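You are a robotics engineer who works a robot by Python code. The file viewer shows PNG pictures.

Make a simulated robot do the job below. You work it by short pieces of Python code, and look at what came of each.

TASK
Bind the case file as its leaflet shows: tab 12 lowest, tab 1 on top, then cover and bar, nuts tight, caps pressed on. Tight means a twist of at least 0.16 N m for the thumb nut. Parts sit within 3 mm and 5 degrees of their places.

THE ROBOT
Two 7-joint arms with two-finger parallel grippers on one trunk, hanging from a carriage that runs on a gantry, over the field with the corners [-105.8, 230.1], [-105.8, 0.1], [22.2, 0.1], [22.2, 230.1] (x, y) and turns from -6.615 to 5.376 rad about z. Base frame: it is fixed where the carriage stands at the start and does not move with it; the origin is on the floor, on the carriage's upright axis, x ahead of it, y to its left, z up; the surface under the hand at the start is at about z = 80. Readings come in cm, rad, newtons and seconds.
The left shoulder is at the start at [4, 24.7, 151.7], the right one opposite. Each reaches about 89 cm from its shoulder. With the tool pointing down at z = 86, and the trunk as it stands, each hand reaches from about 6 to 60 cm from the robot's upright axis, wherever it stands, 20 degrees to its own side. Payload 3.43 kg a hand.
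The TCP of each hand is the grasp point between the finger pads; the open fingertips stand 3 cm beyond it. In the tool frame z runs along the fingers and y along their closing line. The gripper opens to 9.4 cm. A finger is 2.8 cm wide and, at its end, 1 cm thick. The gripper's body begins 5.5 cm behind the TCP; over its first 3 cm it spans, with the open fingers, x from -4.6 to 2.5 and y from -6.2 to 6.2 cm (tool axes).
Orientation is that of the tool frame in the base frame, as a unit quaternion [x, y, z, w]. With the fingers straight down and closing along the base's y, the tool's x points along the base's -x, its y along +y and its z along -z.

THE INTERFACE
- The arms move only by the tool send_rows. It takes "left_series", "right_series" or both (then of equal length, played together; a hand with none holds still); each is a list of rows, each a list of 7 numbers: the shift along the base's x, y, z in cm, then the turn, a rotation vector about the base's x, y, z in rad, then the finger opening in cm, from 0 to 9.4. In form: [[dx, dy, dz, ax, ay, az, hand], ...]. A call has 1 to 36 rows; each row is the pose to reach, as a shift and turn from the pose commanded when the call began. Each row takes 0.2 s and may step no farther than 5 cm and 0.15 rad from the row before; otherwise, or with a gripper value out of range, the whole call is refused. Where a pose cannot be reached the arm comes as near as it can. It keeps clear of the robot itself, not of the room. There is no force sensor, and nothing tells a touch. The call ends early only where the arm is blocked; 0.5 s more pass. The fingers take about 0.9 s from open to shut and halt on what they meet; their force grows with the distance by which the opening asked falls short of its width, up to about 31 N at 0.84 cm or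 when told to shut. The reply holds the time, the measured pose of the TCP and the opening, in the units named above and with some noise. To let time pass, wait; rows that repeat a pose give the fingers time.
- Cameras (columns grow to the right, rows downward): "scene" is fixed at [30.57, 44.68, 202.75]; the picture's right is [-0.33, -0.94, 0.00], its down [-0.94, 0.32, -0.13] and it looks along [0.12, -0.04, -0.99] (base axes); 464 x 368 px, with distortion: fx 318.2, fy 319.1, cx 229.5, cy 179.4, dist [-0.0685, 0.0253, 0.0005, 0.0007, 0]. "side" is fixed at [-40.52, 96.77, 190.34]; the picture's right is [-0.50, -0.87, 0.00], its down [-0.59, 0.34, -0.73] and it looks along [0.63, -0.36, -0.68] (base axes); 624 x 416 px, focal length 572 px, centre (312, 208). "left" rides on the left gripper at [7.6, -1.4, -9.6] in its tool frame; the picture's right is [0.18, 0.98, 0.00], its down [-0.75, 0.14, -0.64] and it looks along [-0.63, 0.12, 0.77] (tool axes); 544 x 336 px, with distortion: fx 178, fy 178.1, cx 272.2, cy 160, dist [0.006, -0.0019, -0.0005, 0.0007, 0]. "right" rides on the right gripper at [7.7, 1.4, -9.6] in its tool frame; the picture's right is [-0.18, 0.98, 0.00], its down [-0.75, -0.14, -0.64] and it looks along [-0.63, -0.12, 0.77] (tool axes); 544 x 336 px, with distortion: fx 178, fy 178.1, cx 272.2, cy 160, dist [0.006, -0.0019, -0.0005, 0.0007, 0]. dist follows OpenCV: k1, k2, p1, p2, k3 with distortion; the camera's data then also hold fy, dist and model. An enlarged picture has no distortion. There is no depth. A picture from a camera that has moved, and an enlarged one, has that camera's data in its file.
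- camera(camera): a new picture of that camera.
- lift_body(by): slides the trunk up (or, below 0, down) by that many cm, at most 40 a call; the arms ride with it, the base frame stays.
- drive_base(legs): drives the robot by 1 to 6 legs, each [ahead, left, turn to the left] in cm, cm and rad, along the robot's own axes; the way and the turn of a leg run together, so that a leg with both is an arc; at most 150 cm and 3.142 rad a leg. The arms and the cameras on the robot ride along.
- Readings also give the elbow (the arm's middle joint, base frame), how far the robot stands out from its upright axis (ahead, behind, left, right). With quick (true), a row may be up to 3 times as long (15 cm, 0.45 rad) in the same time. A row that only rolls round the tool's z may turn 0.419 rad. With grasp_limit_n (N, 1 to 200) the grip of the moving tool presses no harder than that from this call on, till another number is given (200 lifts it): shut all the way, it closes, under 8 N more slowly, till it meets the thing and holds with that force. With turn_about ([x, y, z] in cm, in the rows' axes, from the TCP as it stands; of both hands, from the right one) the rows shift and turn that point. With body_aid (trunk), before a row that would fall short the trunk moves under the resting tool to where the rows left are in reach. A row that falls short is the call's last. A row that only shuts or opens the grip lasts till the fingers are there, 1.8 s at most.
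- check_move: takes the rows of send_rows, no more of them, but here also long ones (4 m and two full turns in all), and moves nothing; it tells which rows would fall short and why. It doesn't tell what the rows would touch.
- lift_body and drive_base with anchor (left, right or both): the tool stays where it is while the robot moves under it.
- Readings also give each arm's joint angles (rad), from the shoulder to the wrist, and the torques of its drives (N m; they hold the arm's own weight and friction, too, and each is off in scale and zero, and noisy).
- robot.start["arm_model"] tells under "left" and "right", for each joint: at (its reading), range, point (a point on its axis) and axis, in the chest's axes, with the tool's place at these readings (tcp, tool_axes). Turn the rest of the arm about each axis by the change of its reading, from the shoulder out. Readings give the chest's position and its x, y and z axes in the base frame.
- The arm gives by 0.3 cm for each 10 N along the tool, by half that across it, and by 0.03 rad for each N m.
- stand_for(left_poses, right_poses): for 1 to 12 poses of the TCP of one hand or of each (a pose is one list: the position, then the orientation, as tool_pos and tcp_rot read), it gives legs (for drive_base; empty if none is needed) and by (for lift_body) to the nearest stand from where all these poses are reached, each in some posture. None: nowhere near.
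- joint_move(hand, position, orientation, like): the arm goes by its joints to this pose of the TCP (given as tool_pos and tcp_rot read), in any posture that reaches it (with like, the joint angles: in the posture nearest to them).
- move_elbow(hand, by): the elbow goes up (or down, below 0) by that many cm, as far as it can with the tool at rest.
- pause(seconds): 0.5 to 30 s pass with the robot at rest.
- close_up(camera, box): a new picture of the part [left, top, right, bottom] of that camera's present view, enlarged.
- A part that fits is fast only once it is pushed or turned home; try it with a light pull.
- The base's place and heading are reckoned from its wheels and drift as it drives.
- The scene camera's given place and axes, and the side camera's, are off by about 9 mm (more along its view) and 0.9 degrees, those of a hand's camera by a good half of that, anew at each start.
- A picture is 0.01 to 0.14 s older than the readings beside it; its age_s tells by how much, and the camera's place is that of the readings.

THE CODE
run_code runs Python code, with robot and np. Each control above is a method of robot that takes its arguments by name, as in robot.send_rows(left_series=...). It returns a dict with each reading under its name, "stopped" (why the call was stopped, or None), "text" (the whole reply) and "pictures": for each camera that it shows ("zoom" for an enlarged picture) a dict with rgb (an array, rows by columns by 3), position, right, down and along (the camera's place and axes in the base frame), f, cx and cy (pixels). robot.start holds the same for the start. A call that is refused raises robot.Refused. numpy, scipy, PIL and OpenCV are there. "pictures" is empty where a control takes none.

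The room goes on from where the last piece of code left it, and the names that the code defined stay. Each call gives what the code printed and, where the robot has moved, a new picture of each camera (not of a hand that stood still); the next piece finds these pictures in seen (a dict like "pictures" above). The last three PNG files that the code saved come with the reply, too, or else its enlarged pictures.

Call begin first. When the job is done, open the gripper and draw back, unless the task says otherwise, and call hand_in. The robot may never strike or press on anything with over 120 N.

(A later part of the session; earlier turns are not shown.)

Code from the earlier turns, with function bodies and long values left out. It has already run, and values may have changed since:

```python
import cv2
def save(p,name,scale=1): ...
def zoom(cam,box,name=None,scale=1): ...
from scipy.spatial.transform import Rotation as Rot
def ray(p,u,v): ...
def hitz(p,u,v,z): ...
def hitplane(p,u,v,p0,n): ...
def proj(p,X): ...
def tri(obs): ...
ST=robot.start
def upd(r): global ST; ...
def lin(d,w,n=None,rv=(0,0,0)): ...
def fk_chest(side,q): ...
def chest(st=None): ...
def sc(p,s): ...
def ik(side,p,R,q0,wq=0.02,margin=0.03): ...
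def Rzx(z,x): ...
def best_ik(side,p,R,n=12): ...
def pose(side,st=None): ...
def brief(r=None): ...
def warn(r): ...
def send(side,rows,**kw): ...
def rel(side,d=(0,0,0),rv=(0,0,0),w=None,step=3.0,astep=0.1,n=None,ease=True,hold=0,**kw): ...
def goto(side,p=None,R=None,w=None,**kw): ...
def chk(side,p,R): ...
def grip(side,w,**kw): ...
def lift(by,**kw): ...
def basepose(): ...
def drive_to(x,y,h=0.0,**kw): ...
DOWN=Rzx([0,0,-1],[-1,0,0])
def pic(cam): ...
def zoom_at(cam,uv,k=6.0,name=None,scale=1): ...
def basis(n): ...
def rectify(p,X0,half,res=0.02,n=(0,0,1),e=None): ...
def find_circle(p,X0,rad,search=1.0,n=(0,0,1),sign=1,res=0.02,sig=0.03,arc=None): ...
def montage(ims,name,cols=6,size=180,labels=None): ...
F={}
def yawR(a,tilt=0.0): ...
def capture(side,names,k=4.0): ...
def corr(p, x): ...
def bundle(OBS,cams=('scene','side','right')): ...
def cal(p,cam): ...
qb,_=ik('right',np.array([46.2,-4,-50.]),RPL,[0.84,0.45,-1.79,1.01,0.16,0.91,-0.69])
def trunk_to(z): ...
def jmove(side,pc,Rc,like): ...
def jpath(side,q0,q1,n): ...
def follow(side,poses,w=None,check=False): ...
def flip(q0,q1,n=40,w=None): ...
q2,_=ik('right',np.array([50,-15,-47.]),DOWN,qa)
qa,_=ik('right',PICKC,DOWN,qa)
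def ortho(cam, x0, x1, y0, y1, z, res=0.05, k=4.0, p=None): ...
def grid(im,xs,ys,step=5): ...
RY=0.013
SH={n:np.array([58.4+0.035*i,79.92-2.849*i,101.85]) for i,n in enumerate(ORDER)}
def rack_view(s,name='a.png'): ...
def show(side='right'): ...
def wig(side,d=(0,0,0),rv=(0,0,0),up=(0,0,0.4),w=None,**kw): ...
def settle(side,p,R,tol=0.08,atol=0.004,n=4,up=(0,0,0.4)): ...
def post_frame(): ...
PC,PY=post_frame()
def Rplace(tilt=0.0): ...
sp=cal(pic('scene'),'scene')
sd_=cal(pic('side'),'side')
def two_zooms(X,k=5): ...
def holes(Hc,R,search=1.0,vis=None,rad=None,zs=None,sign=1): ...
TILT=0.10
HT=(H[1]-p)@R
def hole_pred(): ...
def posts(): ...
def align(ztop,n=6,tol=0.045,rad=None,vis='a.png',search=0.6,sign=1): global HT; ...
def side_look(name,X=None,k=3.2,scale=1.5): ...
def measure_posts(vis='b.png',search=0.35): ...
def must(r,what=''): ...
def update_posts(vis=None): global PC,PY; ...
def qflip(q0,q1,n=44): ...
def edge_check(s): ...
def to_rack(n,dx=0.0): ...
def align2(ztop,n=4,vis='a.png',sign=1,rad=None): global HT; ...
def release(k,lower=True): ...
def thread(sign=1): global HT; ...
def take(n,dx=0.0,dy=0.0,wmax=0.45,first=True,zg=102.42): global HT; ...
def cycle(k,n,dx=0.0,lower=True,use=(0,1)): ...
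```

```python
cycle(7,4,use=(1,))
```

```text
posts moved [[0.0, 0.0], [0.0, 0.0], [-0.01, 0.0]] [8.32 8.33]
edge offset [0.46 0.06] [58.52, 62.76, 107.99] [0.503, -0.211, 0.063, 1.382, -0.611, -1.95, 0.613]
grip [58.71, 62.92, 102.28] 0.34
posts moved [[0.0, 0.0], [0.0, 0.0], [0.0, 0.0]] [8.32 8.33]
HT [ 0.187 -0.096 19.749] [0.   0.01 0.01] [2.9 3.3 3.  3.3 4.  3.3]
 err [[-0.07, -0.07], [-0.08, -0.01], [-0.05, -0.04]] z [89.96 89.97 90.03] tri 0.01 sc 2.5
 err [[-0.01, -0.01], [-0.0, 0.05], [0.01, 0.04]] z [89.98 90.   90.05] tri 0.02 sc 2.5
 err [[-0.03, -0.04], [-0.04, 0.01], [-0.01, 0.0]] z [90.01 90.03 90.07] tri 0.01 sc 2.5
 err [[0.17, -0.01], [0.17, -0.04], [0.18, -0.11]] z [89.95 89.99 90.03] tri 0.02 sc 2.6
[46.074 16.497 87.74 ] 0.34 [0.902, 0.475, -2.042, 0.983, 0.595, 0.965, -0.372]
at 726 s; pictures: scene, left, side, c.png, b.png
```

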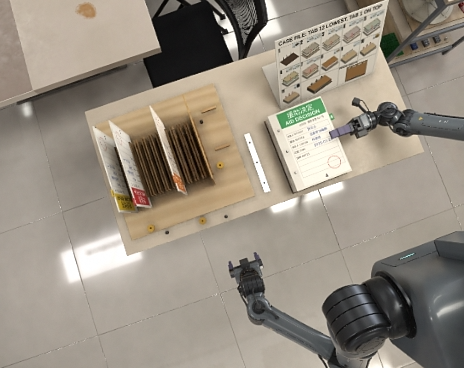

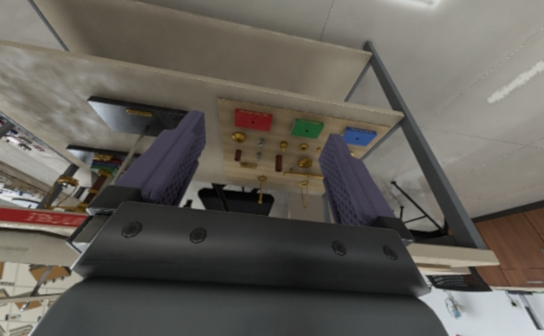

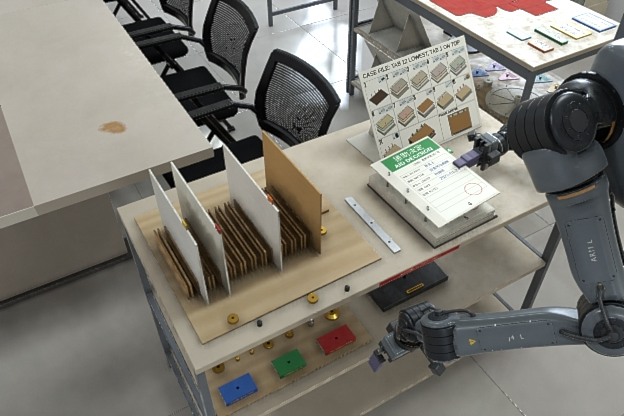

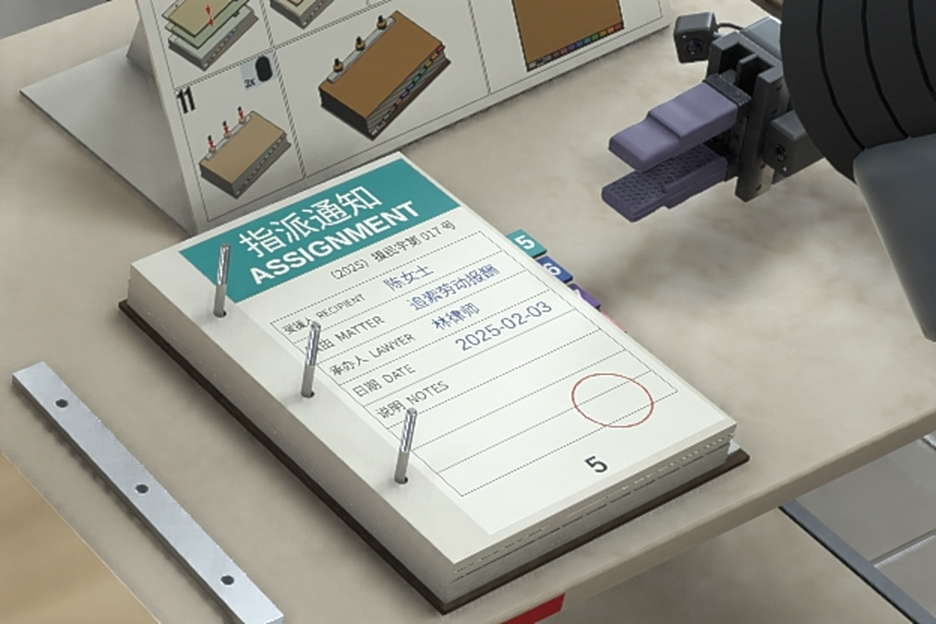

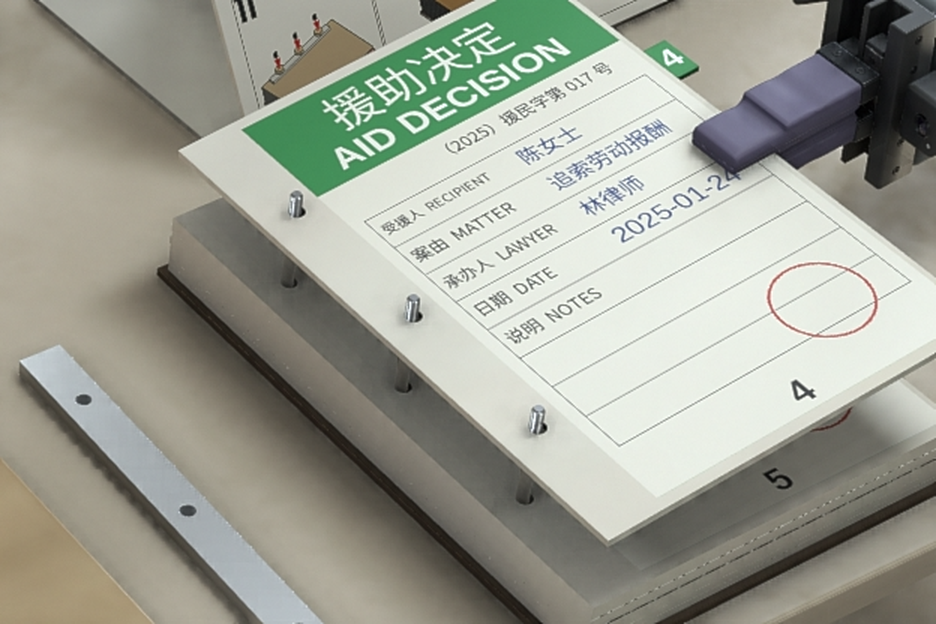

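```python
release(8); update_posts()
def base_pt(a,b,z):
    ex=np.array([np.cos(PY),np.sin(PY),0]); ey=np.array([-np.sin(PY),np.cos(PY),0]); return np.r_[(PC+a*ex+b*ey)[:2],z]
def to_base(X):
    ex=np.array([np.cos(PY),np.sin(PY),0]); ey=np.array([-np.sin(PY),np.cos(PY),0]); d=np.array(X)-PC; return np.array([d@ex,d@ey,X[2]])
def corner_views(z,name='a.png',pts=((-14.85,1.5),(14.85,1.5),(-14.85,-19.5),(14.85,-19.5))):
    ims=[];e=(np.array([np.cos(PY),np.sin(PY),0]),np.array([-np.sin(PY),np.cos(PY),0]))
    for cam,p in (('scene',sp),('side',sd_)):
        for a,b in pts:
            X=base_pt(a,b,z); zz=cal(zoom_at(cam,proj(p,X)[0],6),cam); im=rectify(zz,X,1.5,0.01,e=e)[0]
            cv2.line(im,(150,140),(150,160),(255,0,0),1);cv2.line(im,(140,150),(160,150),(255,0,0),1); ims.append(im)
    montage(ims,name,len(pts),301)
corner_views(80.3+9*0.4)
```

```text
posts moved [[0.0, 0.0], [0.0, 0.0], [0.0, 0.0]] [8.32 8.33]
at 732 s; pictures: scene, right, side, c.png, a.png
```

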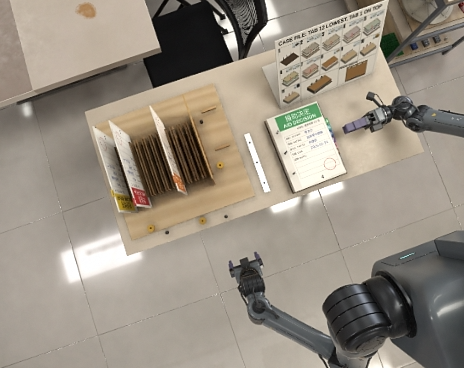

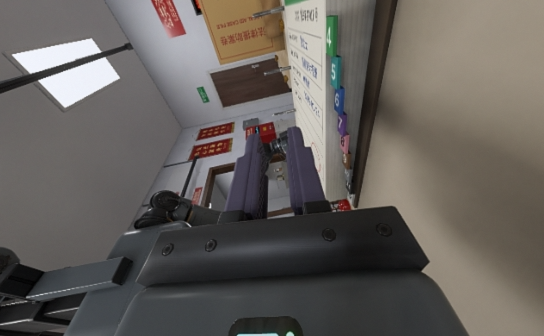

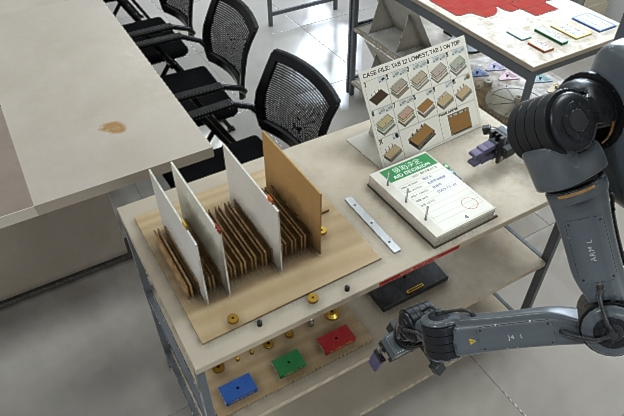

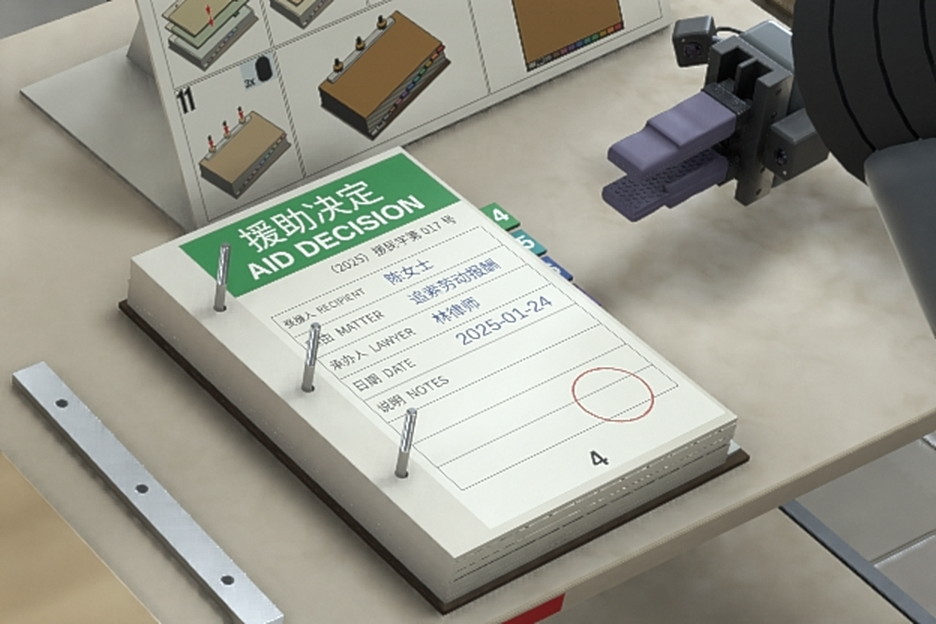

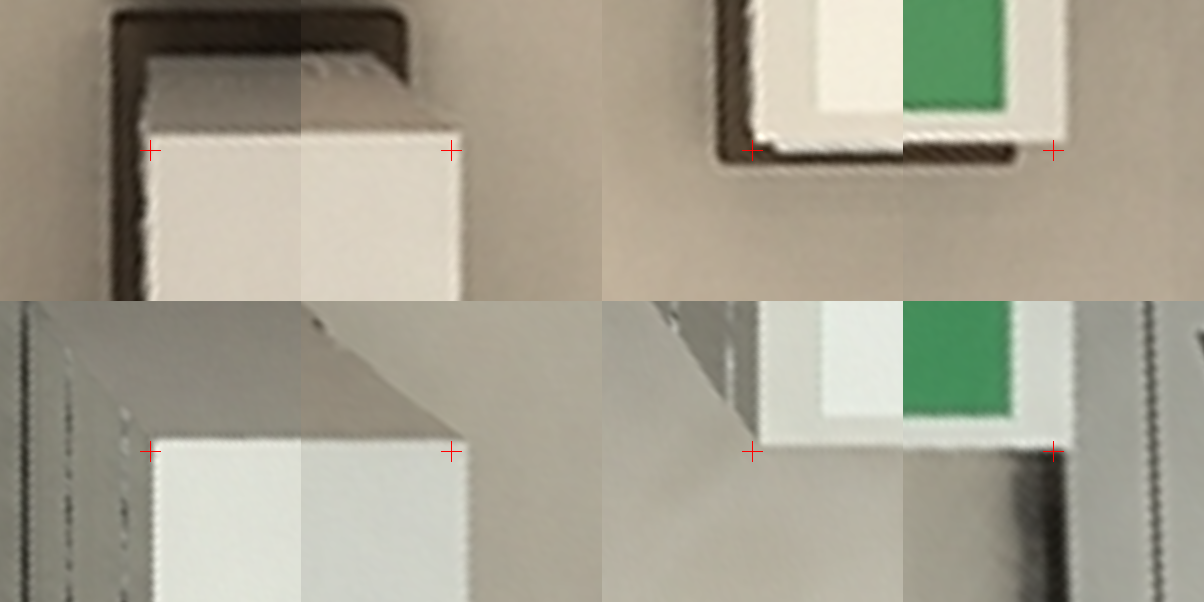

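```python
e=to_rack(3)
if np.abs(e).max()>0.3 or np.ptp(e)>0.12: zoom('right',[190,20,370,220],'a.png',1.5); raise RuntimeError('edge')
take(3,dy=e.mean()); thread()
```

```text
edge offset [0.08 0.08] [58.34, 77.0, 108.0] [0.503, -0.206, 0.073, 1.382, -0.623, -1.95, 0.606]
grip [58.26, 77.17, 102.45] 0.37
posts moved [[0.0, 0.0], [0.0, 0.0], [0.0, 0.0]] [8.32 8.33]
HT [-0.137  0.023 19.782] [0.01 0.01 0.01] [3.1 3.1 3.  3.5 4.1 3.3]
 err [[0.02, -0.01], [0.0, 0.06], [0.03, 0.04]] z [89.92 89.97 90.06] tri 0.01 sc 2.4
 err [[-0.04, 0.04], [-0.04, 0.05], [-0.02, 0.01]] z [90.05 90.01 89.97] tri 0.01 sc 2.4
 err [[0.06, 0.02], [0.07, 0.02], [0.07, -0.02]] z [89.96 89.93 89.89] tri 0.01 sc 2.4
 err [[0.09, 0.02], [0.09, 0.02], [0.1, -0.02]] z [90.05 90.01 89.98] tri 0.01 sc 2.6
[46.132 16.616 87.986] 0.37 [0.915, 0.501, -2.056, 1.004, 0.614, 0.956, -0.349]
at 797 s; pictures: scene, right, left, side, b.png
```

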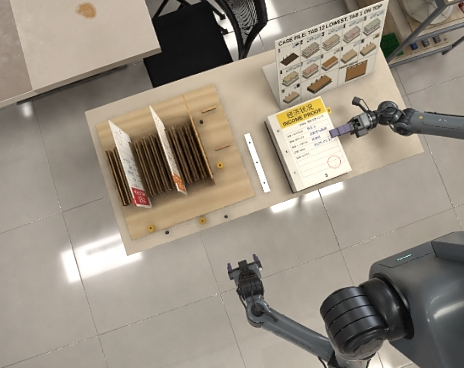

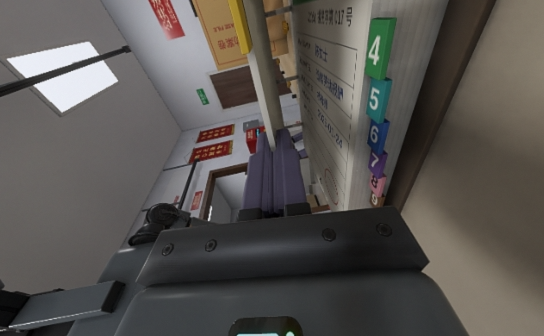

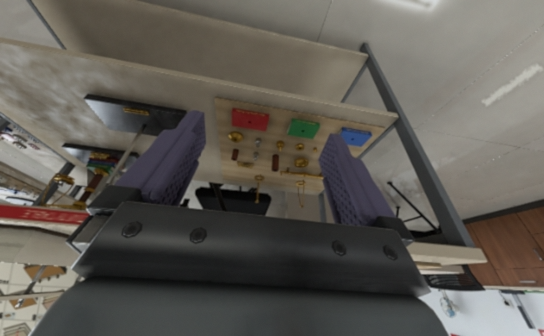

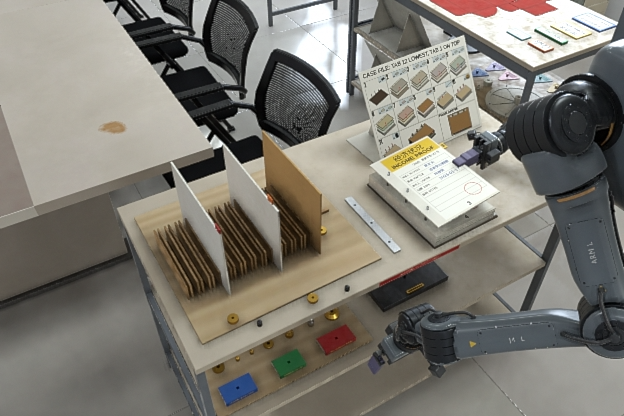

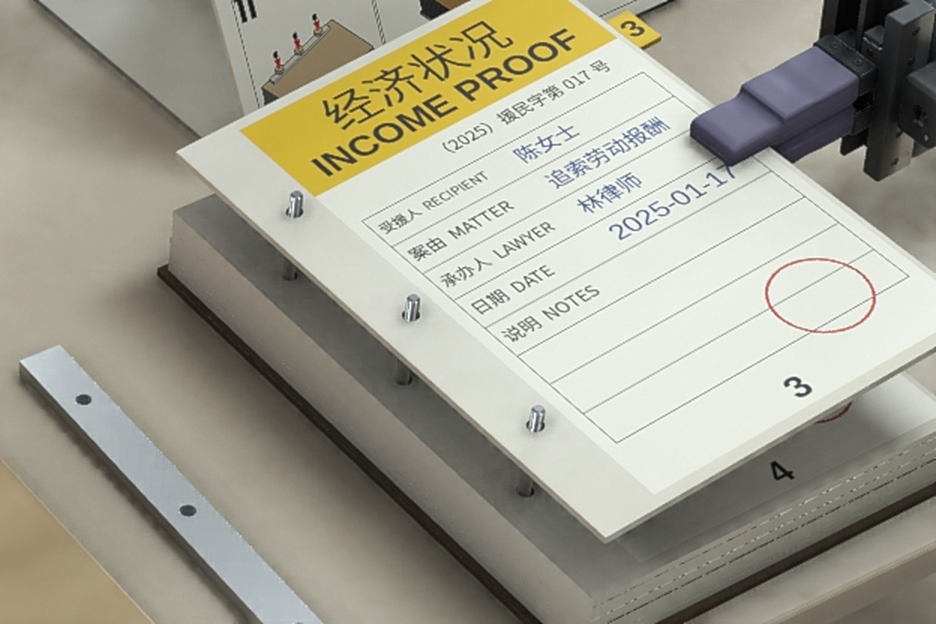

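```python
cycle(9,2)
```

```text
posts moved [[0.0, 0.0], [0.0, 0.0], [0.0, 0.02]] [8.32 8.33]
edge offset [0.1 0.1] [58.71, 57.19, 108.05] [0.51, -0.209, 0.136, 1.382, -0.702, -1.965, 0.642]
grip [58.56, 57.19, 102.41] 0.31
posts moved [[0.0, 0.0], [0.0, 0.0], [0.0, 0.0]] [8.32 8.33]
HT [-0.023  0.005 19.722] [0.   0.01 0.01] [3.1 3.2 3.1 3.3 3.7 3.4]
 err [[0.05, -0.05], [0.04, -0.02], [0.04, -0.03]] z [89.99 89.99 90.01] tri 0.02 sc 2.5
 err [[-0.13, 0.04], [-0.12, 0.04], [-0.12, 0.04]] z [89.9  89.94 89.95] tri 0.02 sc 2.5
 err [[-0.06, -0.04], [-0.07, -0.01], [-0.05, -0.02]] z [89.95 89.96 89.99] tri 0.01 sc 2.6
 err [[-0.03, 0.02], [-0.04, 0.04], [-0.03, 0.03]] z [89.9  89.93 89.95] tri 0.01 sc 2.5
[46.244 16.586 88.087] 0.31 [0.922, 0.473, -2.101, 0.977, 0.691, 0.934, -0.293]
at 865 s; pictures: scene, left, side, c.png, b.png
```

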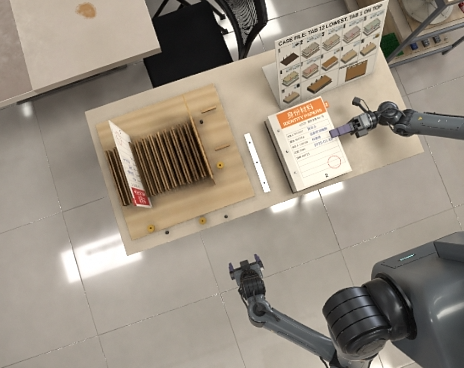

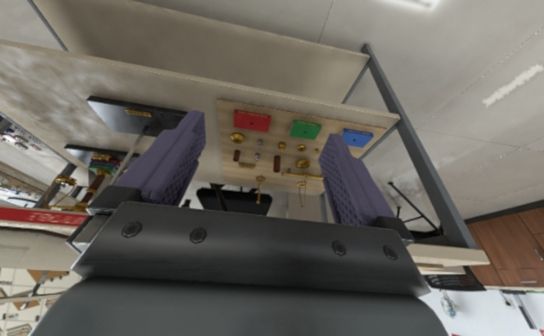

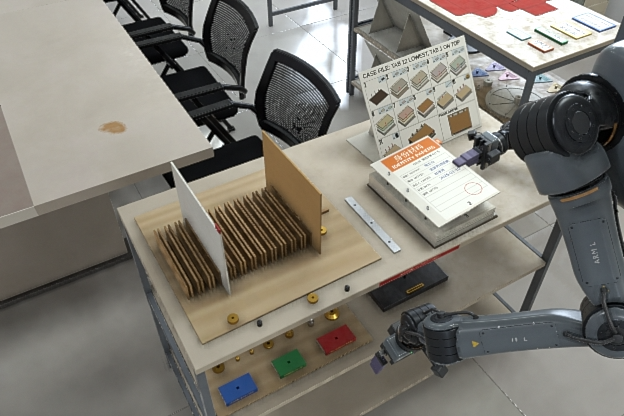

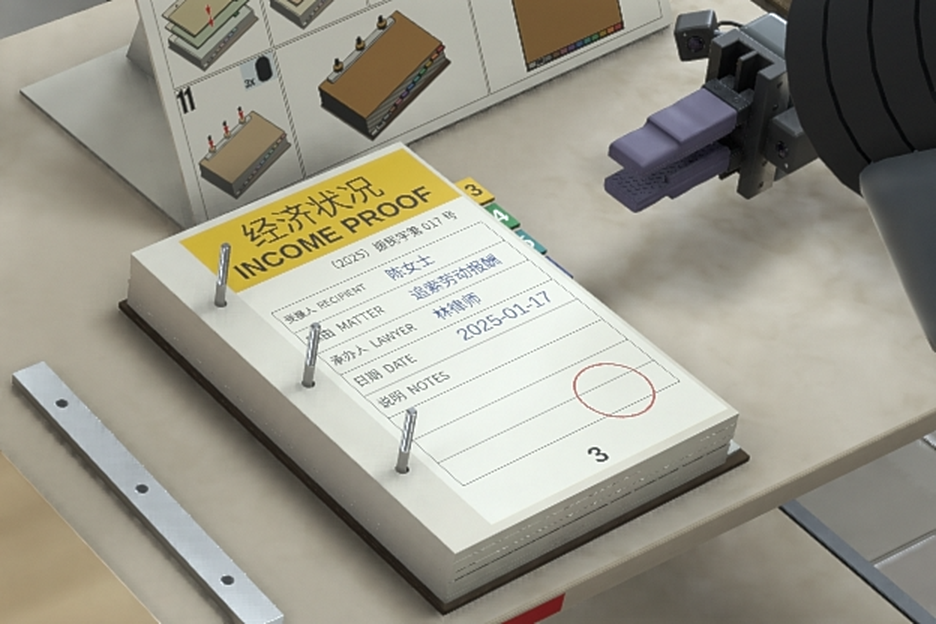

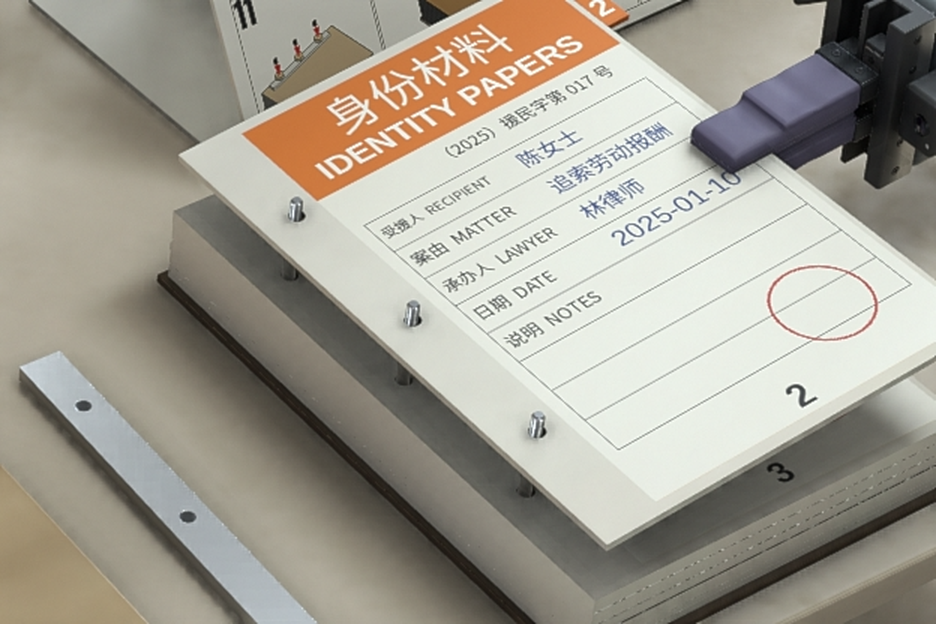

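```python
cycle(10,1)
```

```text
posts moved [[0.0, 0.0], [0.0, -0.01], [0.0, 0.0]] [8.32 8.33]
edge offset [0.08 0.08] [58.61, 71.4, 108.01] [0.496, -0.204, 0.089, 1.407, -0.63, -1.958, 0.599]
grip [58.44, 71.51, 102.36] 0.35
posts moved [[0.01, 0.0], [0.01, 0.01], [0.0, 0.0]] [8.32 8.32]
HT [ 0.25   0.052 19.798] [0.   0.01 0.01] [2.9 3.2 3.1 3.3 3.8 3.3]
 err [[-0.06, 0.05], [-0.06, 0.08], [-0.05, 0.06]] z [90.02 90.02 90.04] tri 0.02 sc 2.6
 err [[0.09, -0.01], [0.08, 0.02], [0.09, 0.02]] z [89.94 89.93 89.93] tri 0.01 sc 2.5
 err [[0.02, -0.12], [0.02, -0.09], [-0.0, -0.07]] z [89.95 89.93 89.91] tri 0.02 sc 2.7
 err [[-0.05, 0.01], [-0.06, 0.03], [-0.04, 0.03]] z [90.   89.98 89.99] tri 0.01 sc 2.5
[46.394 16.701 88.061] 0.35 [0.906, 0.483, -2.051, 0.981, 0.614, 0.965, -0.351]
at 936 s; pictures: scene, left, side, c.png, b.png
```

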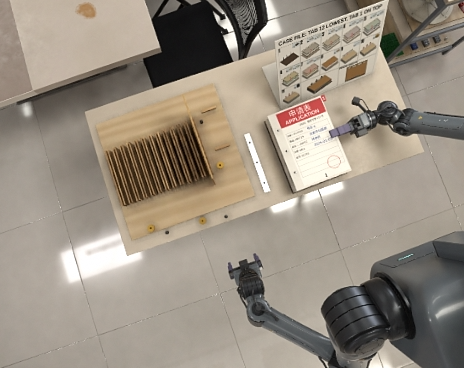

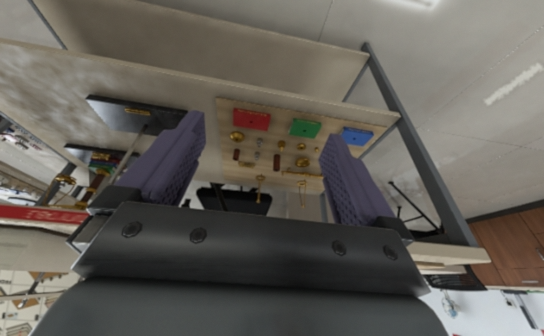

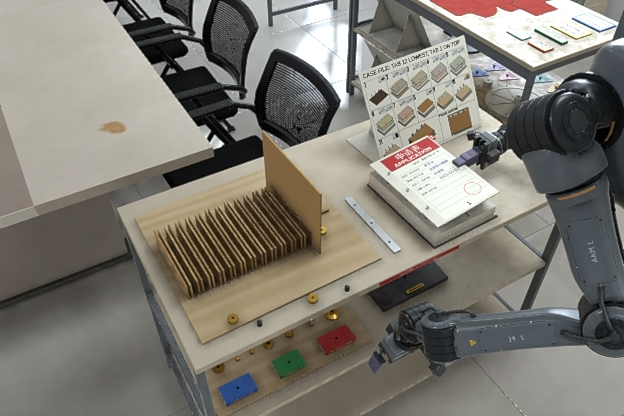

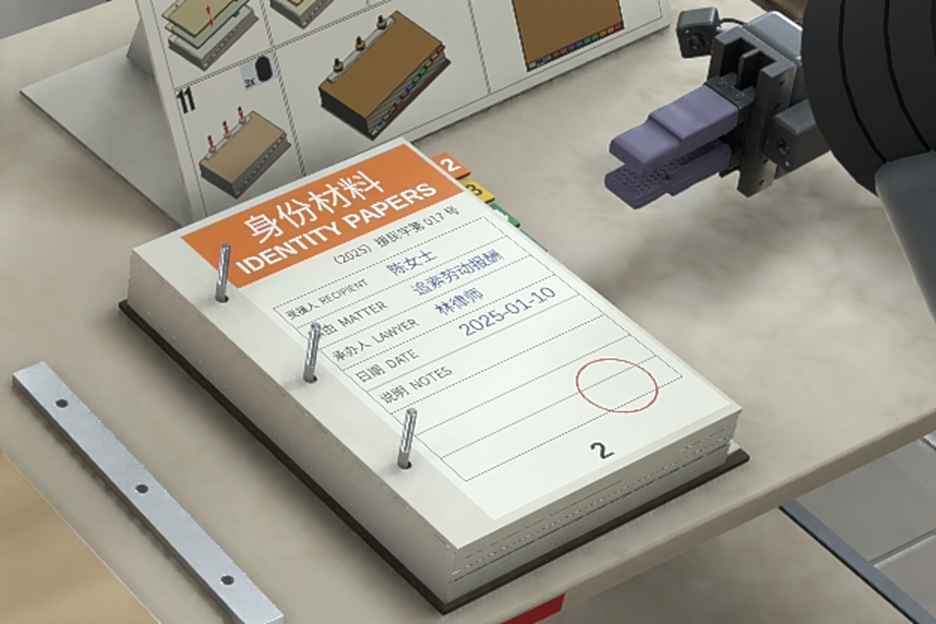

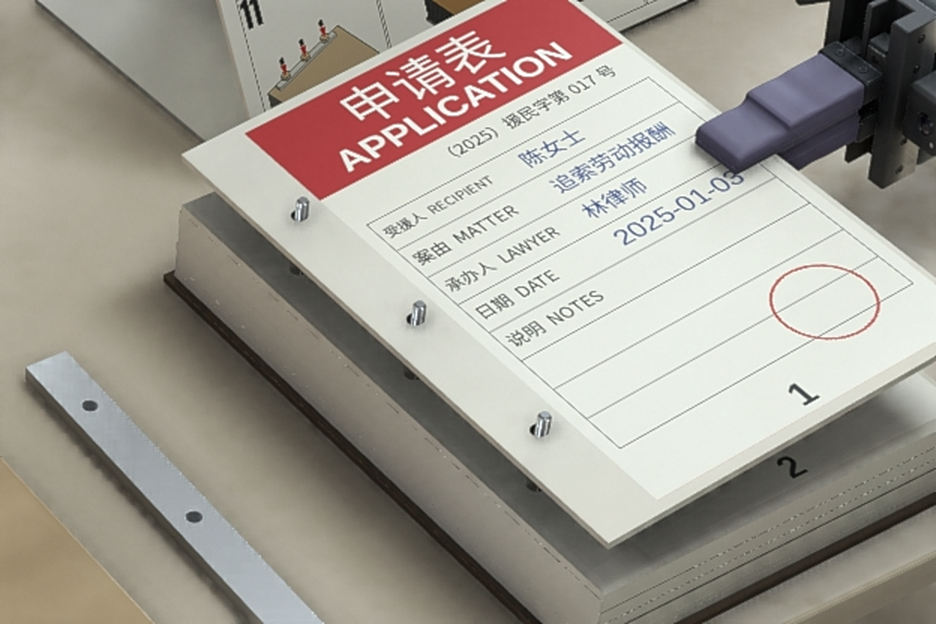

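```python
release(11); update_posts()
ims=[]
s=SH[0]; print(s)
for cam,p in (('scene',sp),('side',sd_)):
    for a in (-14.85,14.85):
        X=s+[a,a*RY,0]; zz=cal(zoom_at(cam,proj(p,X)[0],6),cam); im=rectify(zz,X,1.5,0.01)[0]
        cv2.line(im,(150,140),(150,160),(255,0,0),1);cv2.line(im,(140,150),(160,150),(255,0,0),1); ims.append(im)
montage(ims,'a.png',4,301)
```

```text
posts moved [[-0.01, 0.0], [0.0, -0.01], [0.0, 0.0]] [8.33 8.32]
[ 58.82   45.732 101.85 ]
at 942 s; pictures: scene, right, side, c.png, a.png
```

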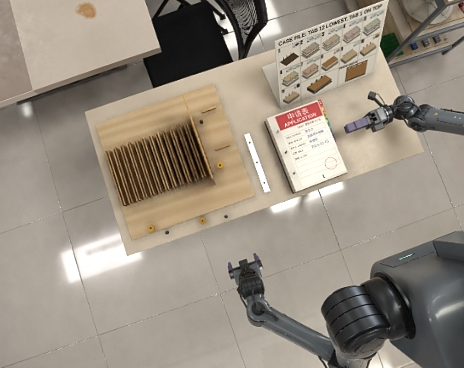

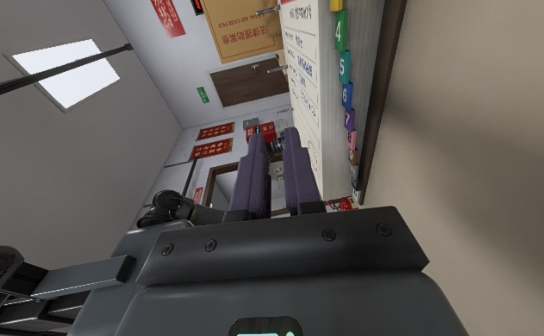

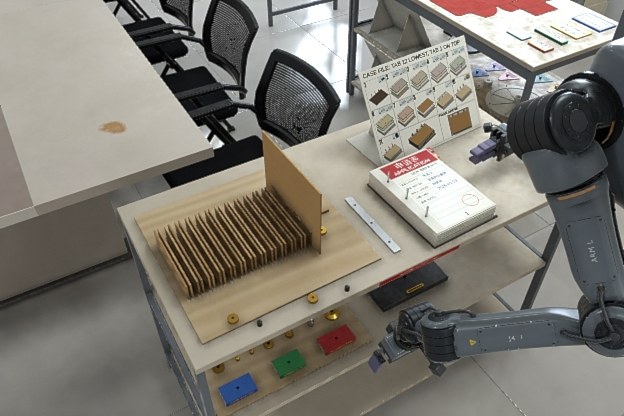

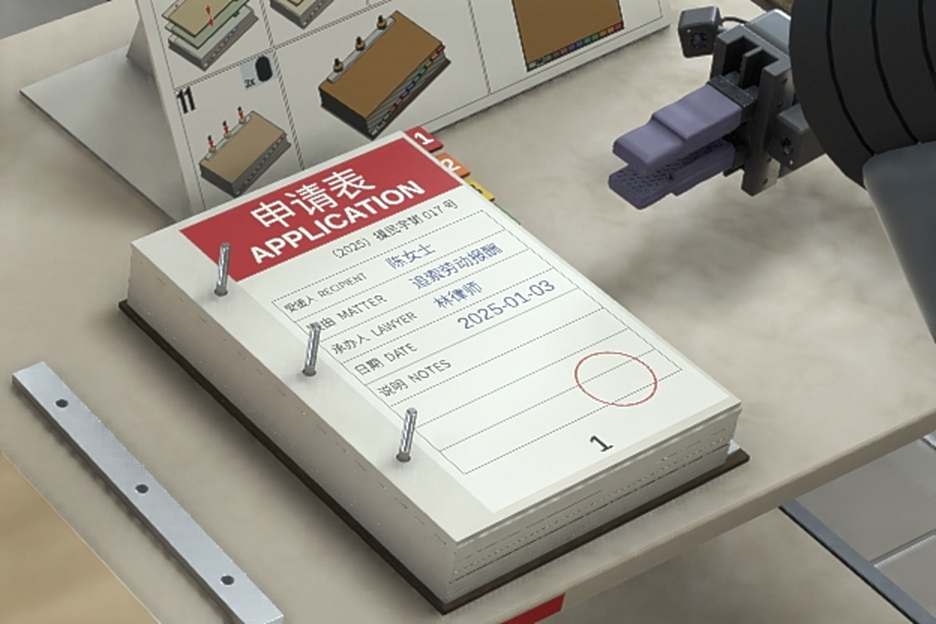

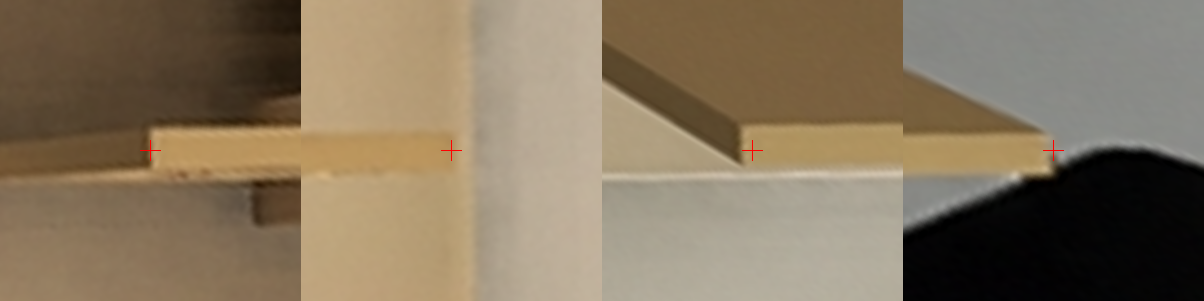

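```python
e=to_rack(0)
if np.abs(e).max()>0.3 or np.ptp(e)>0.12: zoom('right',[190,20,370,220],'a.png',1.5); raise RuntimeError('edge')
take(0,dy=e.mean())
update_posts(); must(drive_to(0,3))
Rp=Rplace(TILT); tp=PC+[0,0.02,3.0]-Rp@HT
must(goto('right',[tp[0],tp[1],chest()[0][2]-44.5],Rp)); must(lift(tp[2]-ST['right_tool_pos'][2]))
must(goto('right',tp,Rp)); wig('right')
Hc,R=hole_pred()
for sg in (1,0):
    H,e,s_=holes(Hc,R,0.8,f'a{sg}.png',sign=sg); p,_=pose('right'); print(H,(H-p)@R,e,s_)
```

```text
edge offset [0.08 0.08] [58.91, 45.78, 107.98] [0.515, -0.218, 0.072, 1.361, -0.661, -1.943, 0.665]
grip [58.76, 45.67, 102.3] 0.33
posts moved [[0.01, 0.0], [0.0, 0.01], [0.0, 0.0]] [8.32 8.32]
[[37.698 16.494 91.736]
 [46.028 16.643 91.754]
 [54.323 16.809 91.824]] [[-8.251 -0.032 19.73 ]
 [ 0.08  -0.031 19.69 ]
 [ 8.377 -0.085 19.662]] [0.007 0.018 0.018] [1.823 2.647 1.775 2.738 3.149 2.876]
[[37.68  16.503 91.755]
 [46.021 16.639 91.757]
 [54.323 16.809 91.824]] [[-8.268 -0.052 19.738]
 [ 0.074 -0.034 19.686]
 [ 8.377 -0.085 19.662]] [0.001 0.017 0.018] [1.829 2.576 1.765 2.625 3.011 2.812]
at 995 s; pictures: scene, right, left, side, a1.png, a0.png
```

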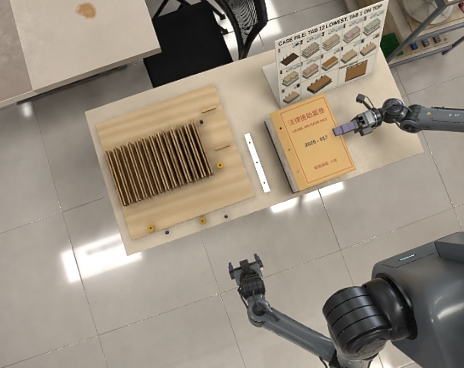

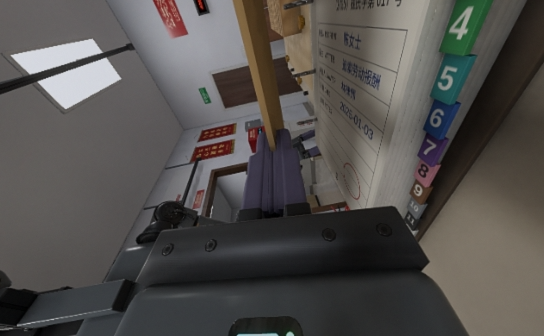

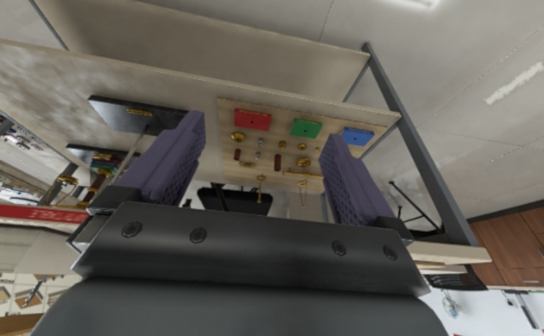

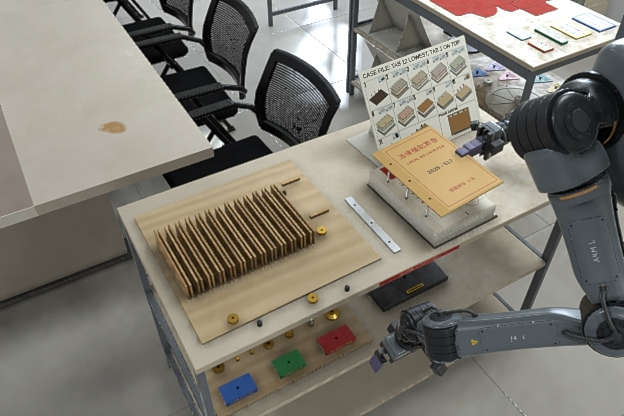

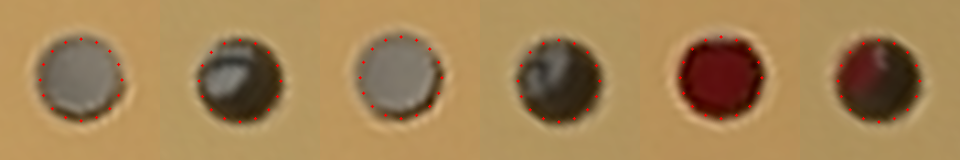

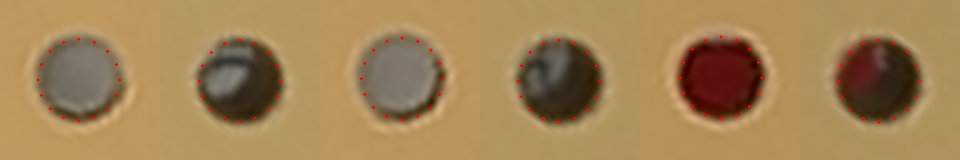

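```python
HT=(H.mean(0)-p)@R
must(rel('right',PC+[0,0.02,1.1]-H.mean(0),n=3)); wig('right')
align2(PC[2]+1.05,sign=0,vis='a.png')
must(rel('right',[0,0,-2.0],n=12,ease=False,hold=1))
Hc,R=hole_pred(); print(Hc,ST['right_width'],ST['right_joint angles'])
z=zoom_at('side',proj(sd_,Hc+[0,-3,-1])[0],4.2,'b.png',1.5)
```

```text
err [[-0.0, -0.03], [-0.01, 0.02], [-0.06, 0.1]] z [90.06 90.08 90.05] tri 0.02 sc 1.7
 err [[-0.1, -0.02], [-0.1, 0.04], [-0.17, 0.12]] z [89.95 89.96 89.91] tri 0.01 sc 1.8
 err [[-0.03, -0.05], [-0.06, -0.03], [-0.07, -0.07]] z [90.15 90.09 90.07] tri 0.02 sc 1.8
 err [[0.05, 0.05], [0.07, 0.03], [0.0, 0.06]] z [90.07 90.05 89.96] tri 0.02 sc 1.8
[46.215 16.761 88.034] 0.33 [0.881, 0.459, -2.019, 0.932, 0.609, 1.0, -0.347]
at 1004 s; pictures: scene, right, side, a.png, b.png
```

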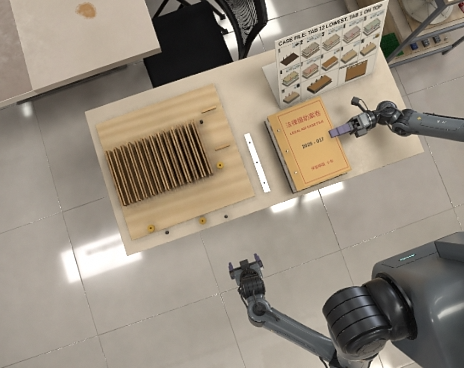

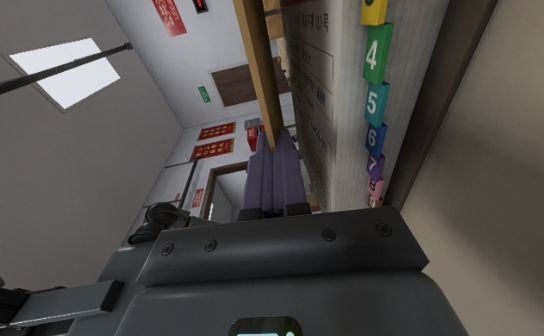

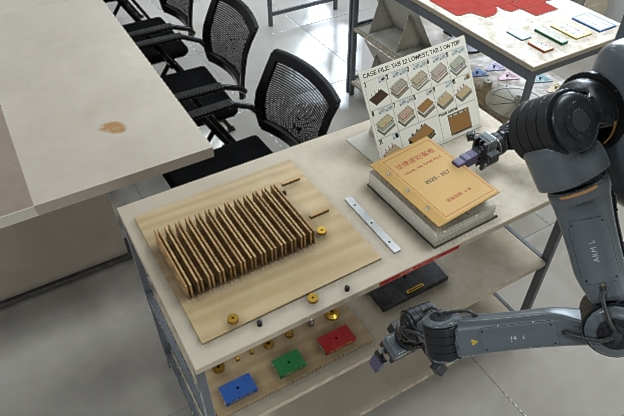

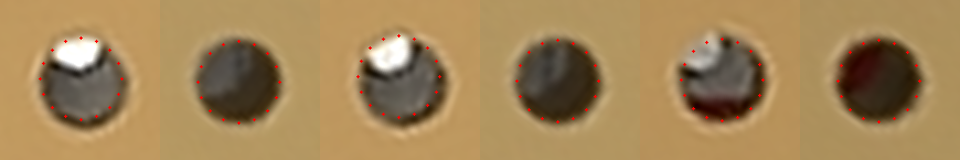

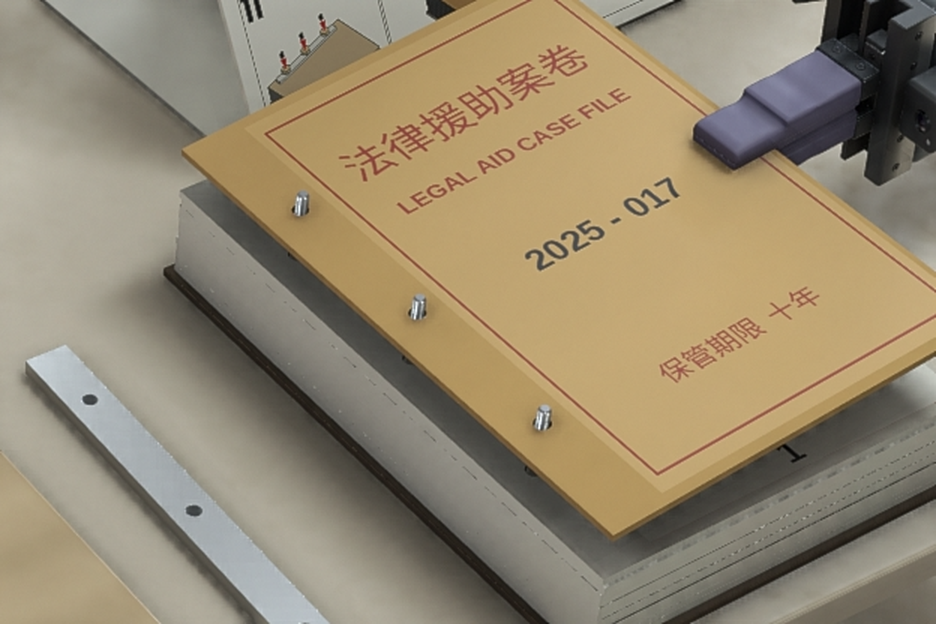

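```python
release(12); update_posts('a.png')
must(trunk_to(162.3) or {}); c,C=chest()
pb,Rb,_=fk_chest('right',qb); must(goto('right',c+C@pb,C@Rb,w=4.0)); qflip(qb,qa,36)
for pc in ([46,-5,-60],[46,-10,-55],[44,-12,-60],[48,-8,-52]):
    q,e=ik('right',np.array(pc,float),DOWN,q2); print(pc,q,e)
corner_views(85.55,'b.png')
```

```text
posts moved [[-0.01, -0.01], [0.0, -0.02], [0.01, -0.01]] [8.33 8.33]
[46, -5, -60] [ 0.218 -0.111 -0.425  1.166  0.057 -1.409  0.383] 1.5031327950229641e-05
[46, -10, -55] [ 0.147 -0.051 -0.33   1.418 -0.005 -1.574  0.339] 6.381810716880895e-06
[44, -12, -60] [ 0.096 -0.029 -0.304  1.346 -0.004 -1.446  0.31 ] 8.30133409148433e-06
[48, -8, -52] [ 0.216 -0.081 -0.352  1.407 -0.001 -1.637  0.362] 6.498298071197172e-06
at 1022 s; pictures: scene, right, left, side, c.png, a.png, b.png
```

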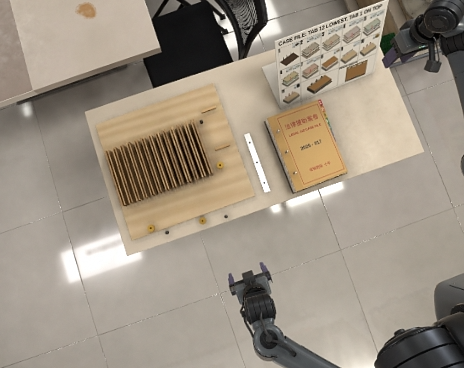

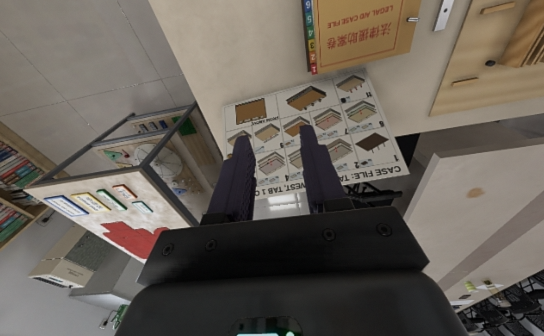

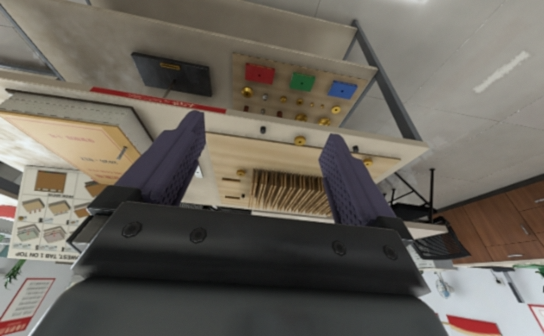

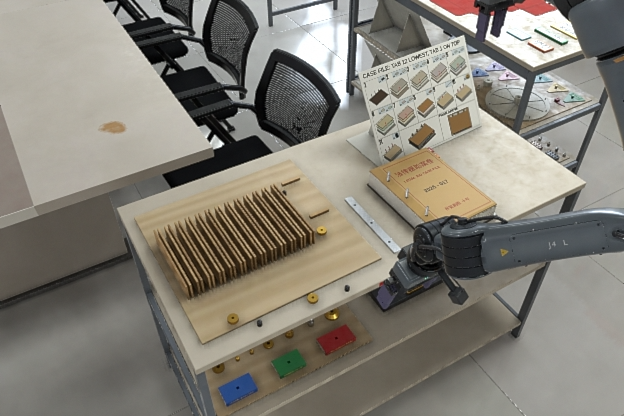

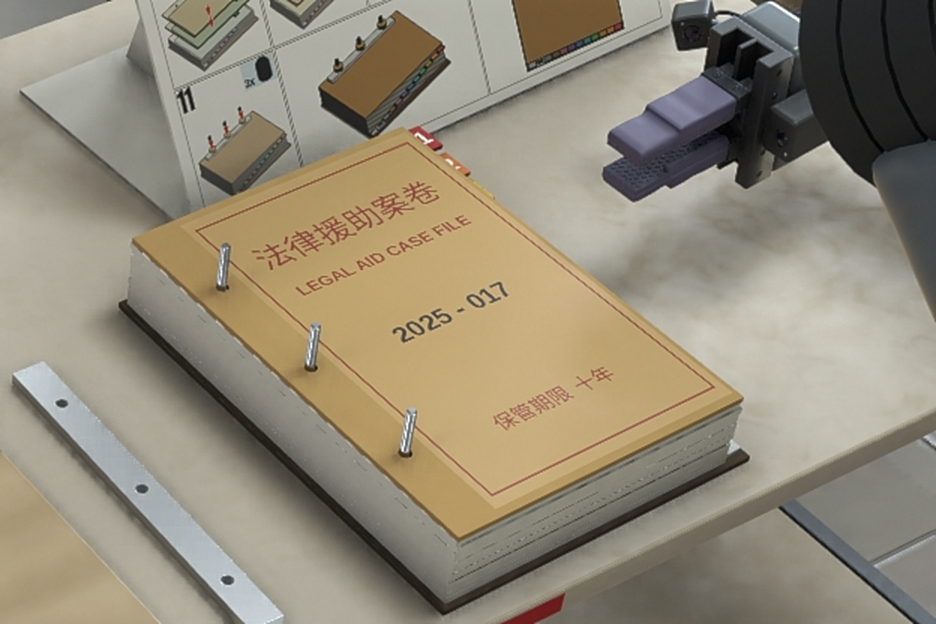

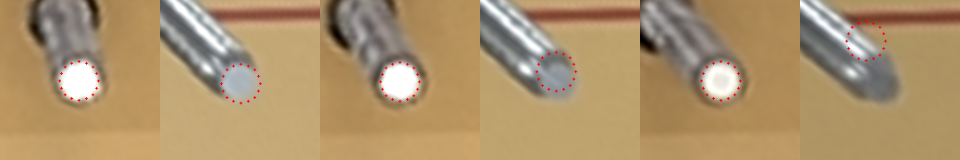

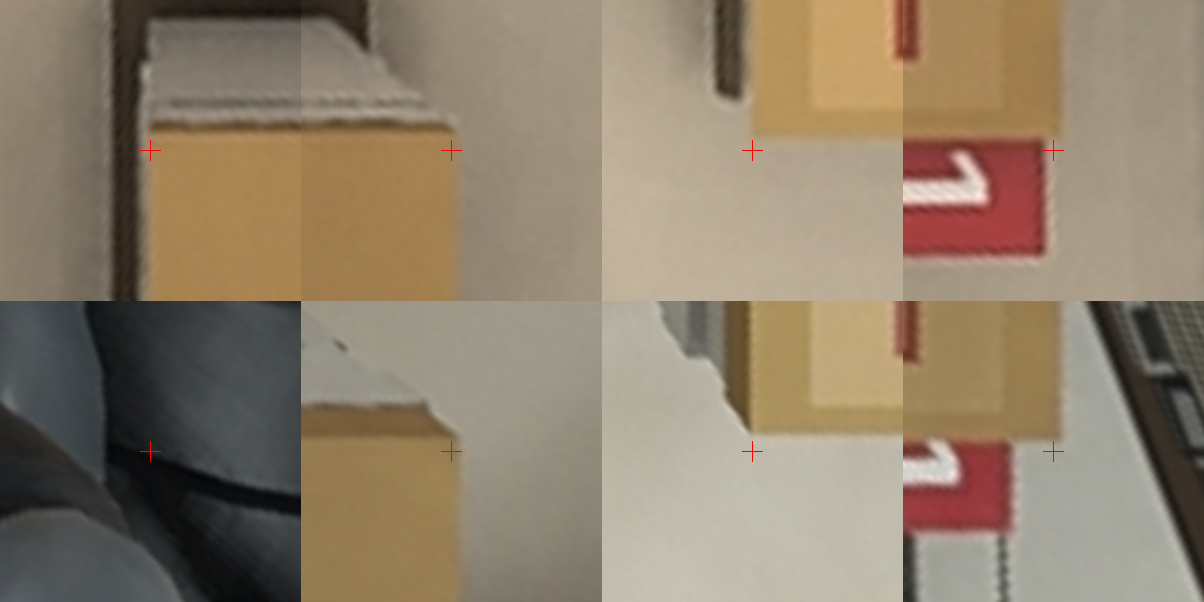

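```python
c,C=chest(); must(goto('right',c+C@np.array([47,-6,-52]),C@DOWN,w=4.0)); 
must(drive_to(0,32))
BY=np.arctan2(*(F['B3']-F['B1'])[[1,0]]); print(BY)
def Rdown(a): return Rot.from_rotvec([0,0,a]).as_matrix()@DOWN
must(goto('right',[F['B2'][0],F['B2'][1],chest()[0][2]-57],Rdown(BY)))
must(lift(90-ST['right_tool_pos'][2])); settle('right',[F['B2'][0],F['B2'][1],90],Rdown(BY)); brief()
def hand_circle(X0,rad,search=0.6,sign=1,k=4,side='right',p=None,**kw):
    p=p or cal(pic(side),side); z=cal(zoom_at(side,proj(p,X0)[0],k),side)
    o=find_circle(z,X0,rad,search,sign=sign,res=0.01,sig=0.02,**kw); o['z']=z; return o
p=cal(pic('right'),'right'); ims=[]
for n in ('B2','B3'):
    o=hand_circle(F[n],0.37,p=p); print(n,o['X'],o['X']-F[n],o['score']); ims.append(o['vis'])
montage(ims,'a.png',3,250)
```

```text
-0.0037259017912470082
left [12.27, 74.21, 86.42] [0.003, 0.99, 0.002, 0.143] 9.35 [-0.745, -0.11, 0.744, 1.859, -0.82, -0.747, 0.112]
right [46.99, 27.36, 90.01] [0.0, 1.0, -0.001, -0.002] 4.02 [0.293, -0.063, -0.389, 1.187, -0.56, -1.471, 0.942]
base [0.35, 32.33, -0.003] [0.06, 32.43, 146.91] [1.0, -0.0064, 0.0001] t 1035.3
B2 [46.79  27.538 80.667] [-0.15  0.13  0.  ] 3.472263813018799
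B3 [55.075 27.511 80.672] [-0.18  0.14  0.  ] 3.454474687576294
at 1035 s; pictures: scene, right, left, side, a.png
```

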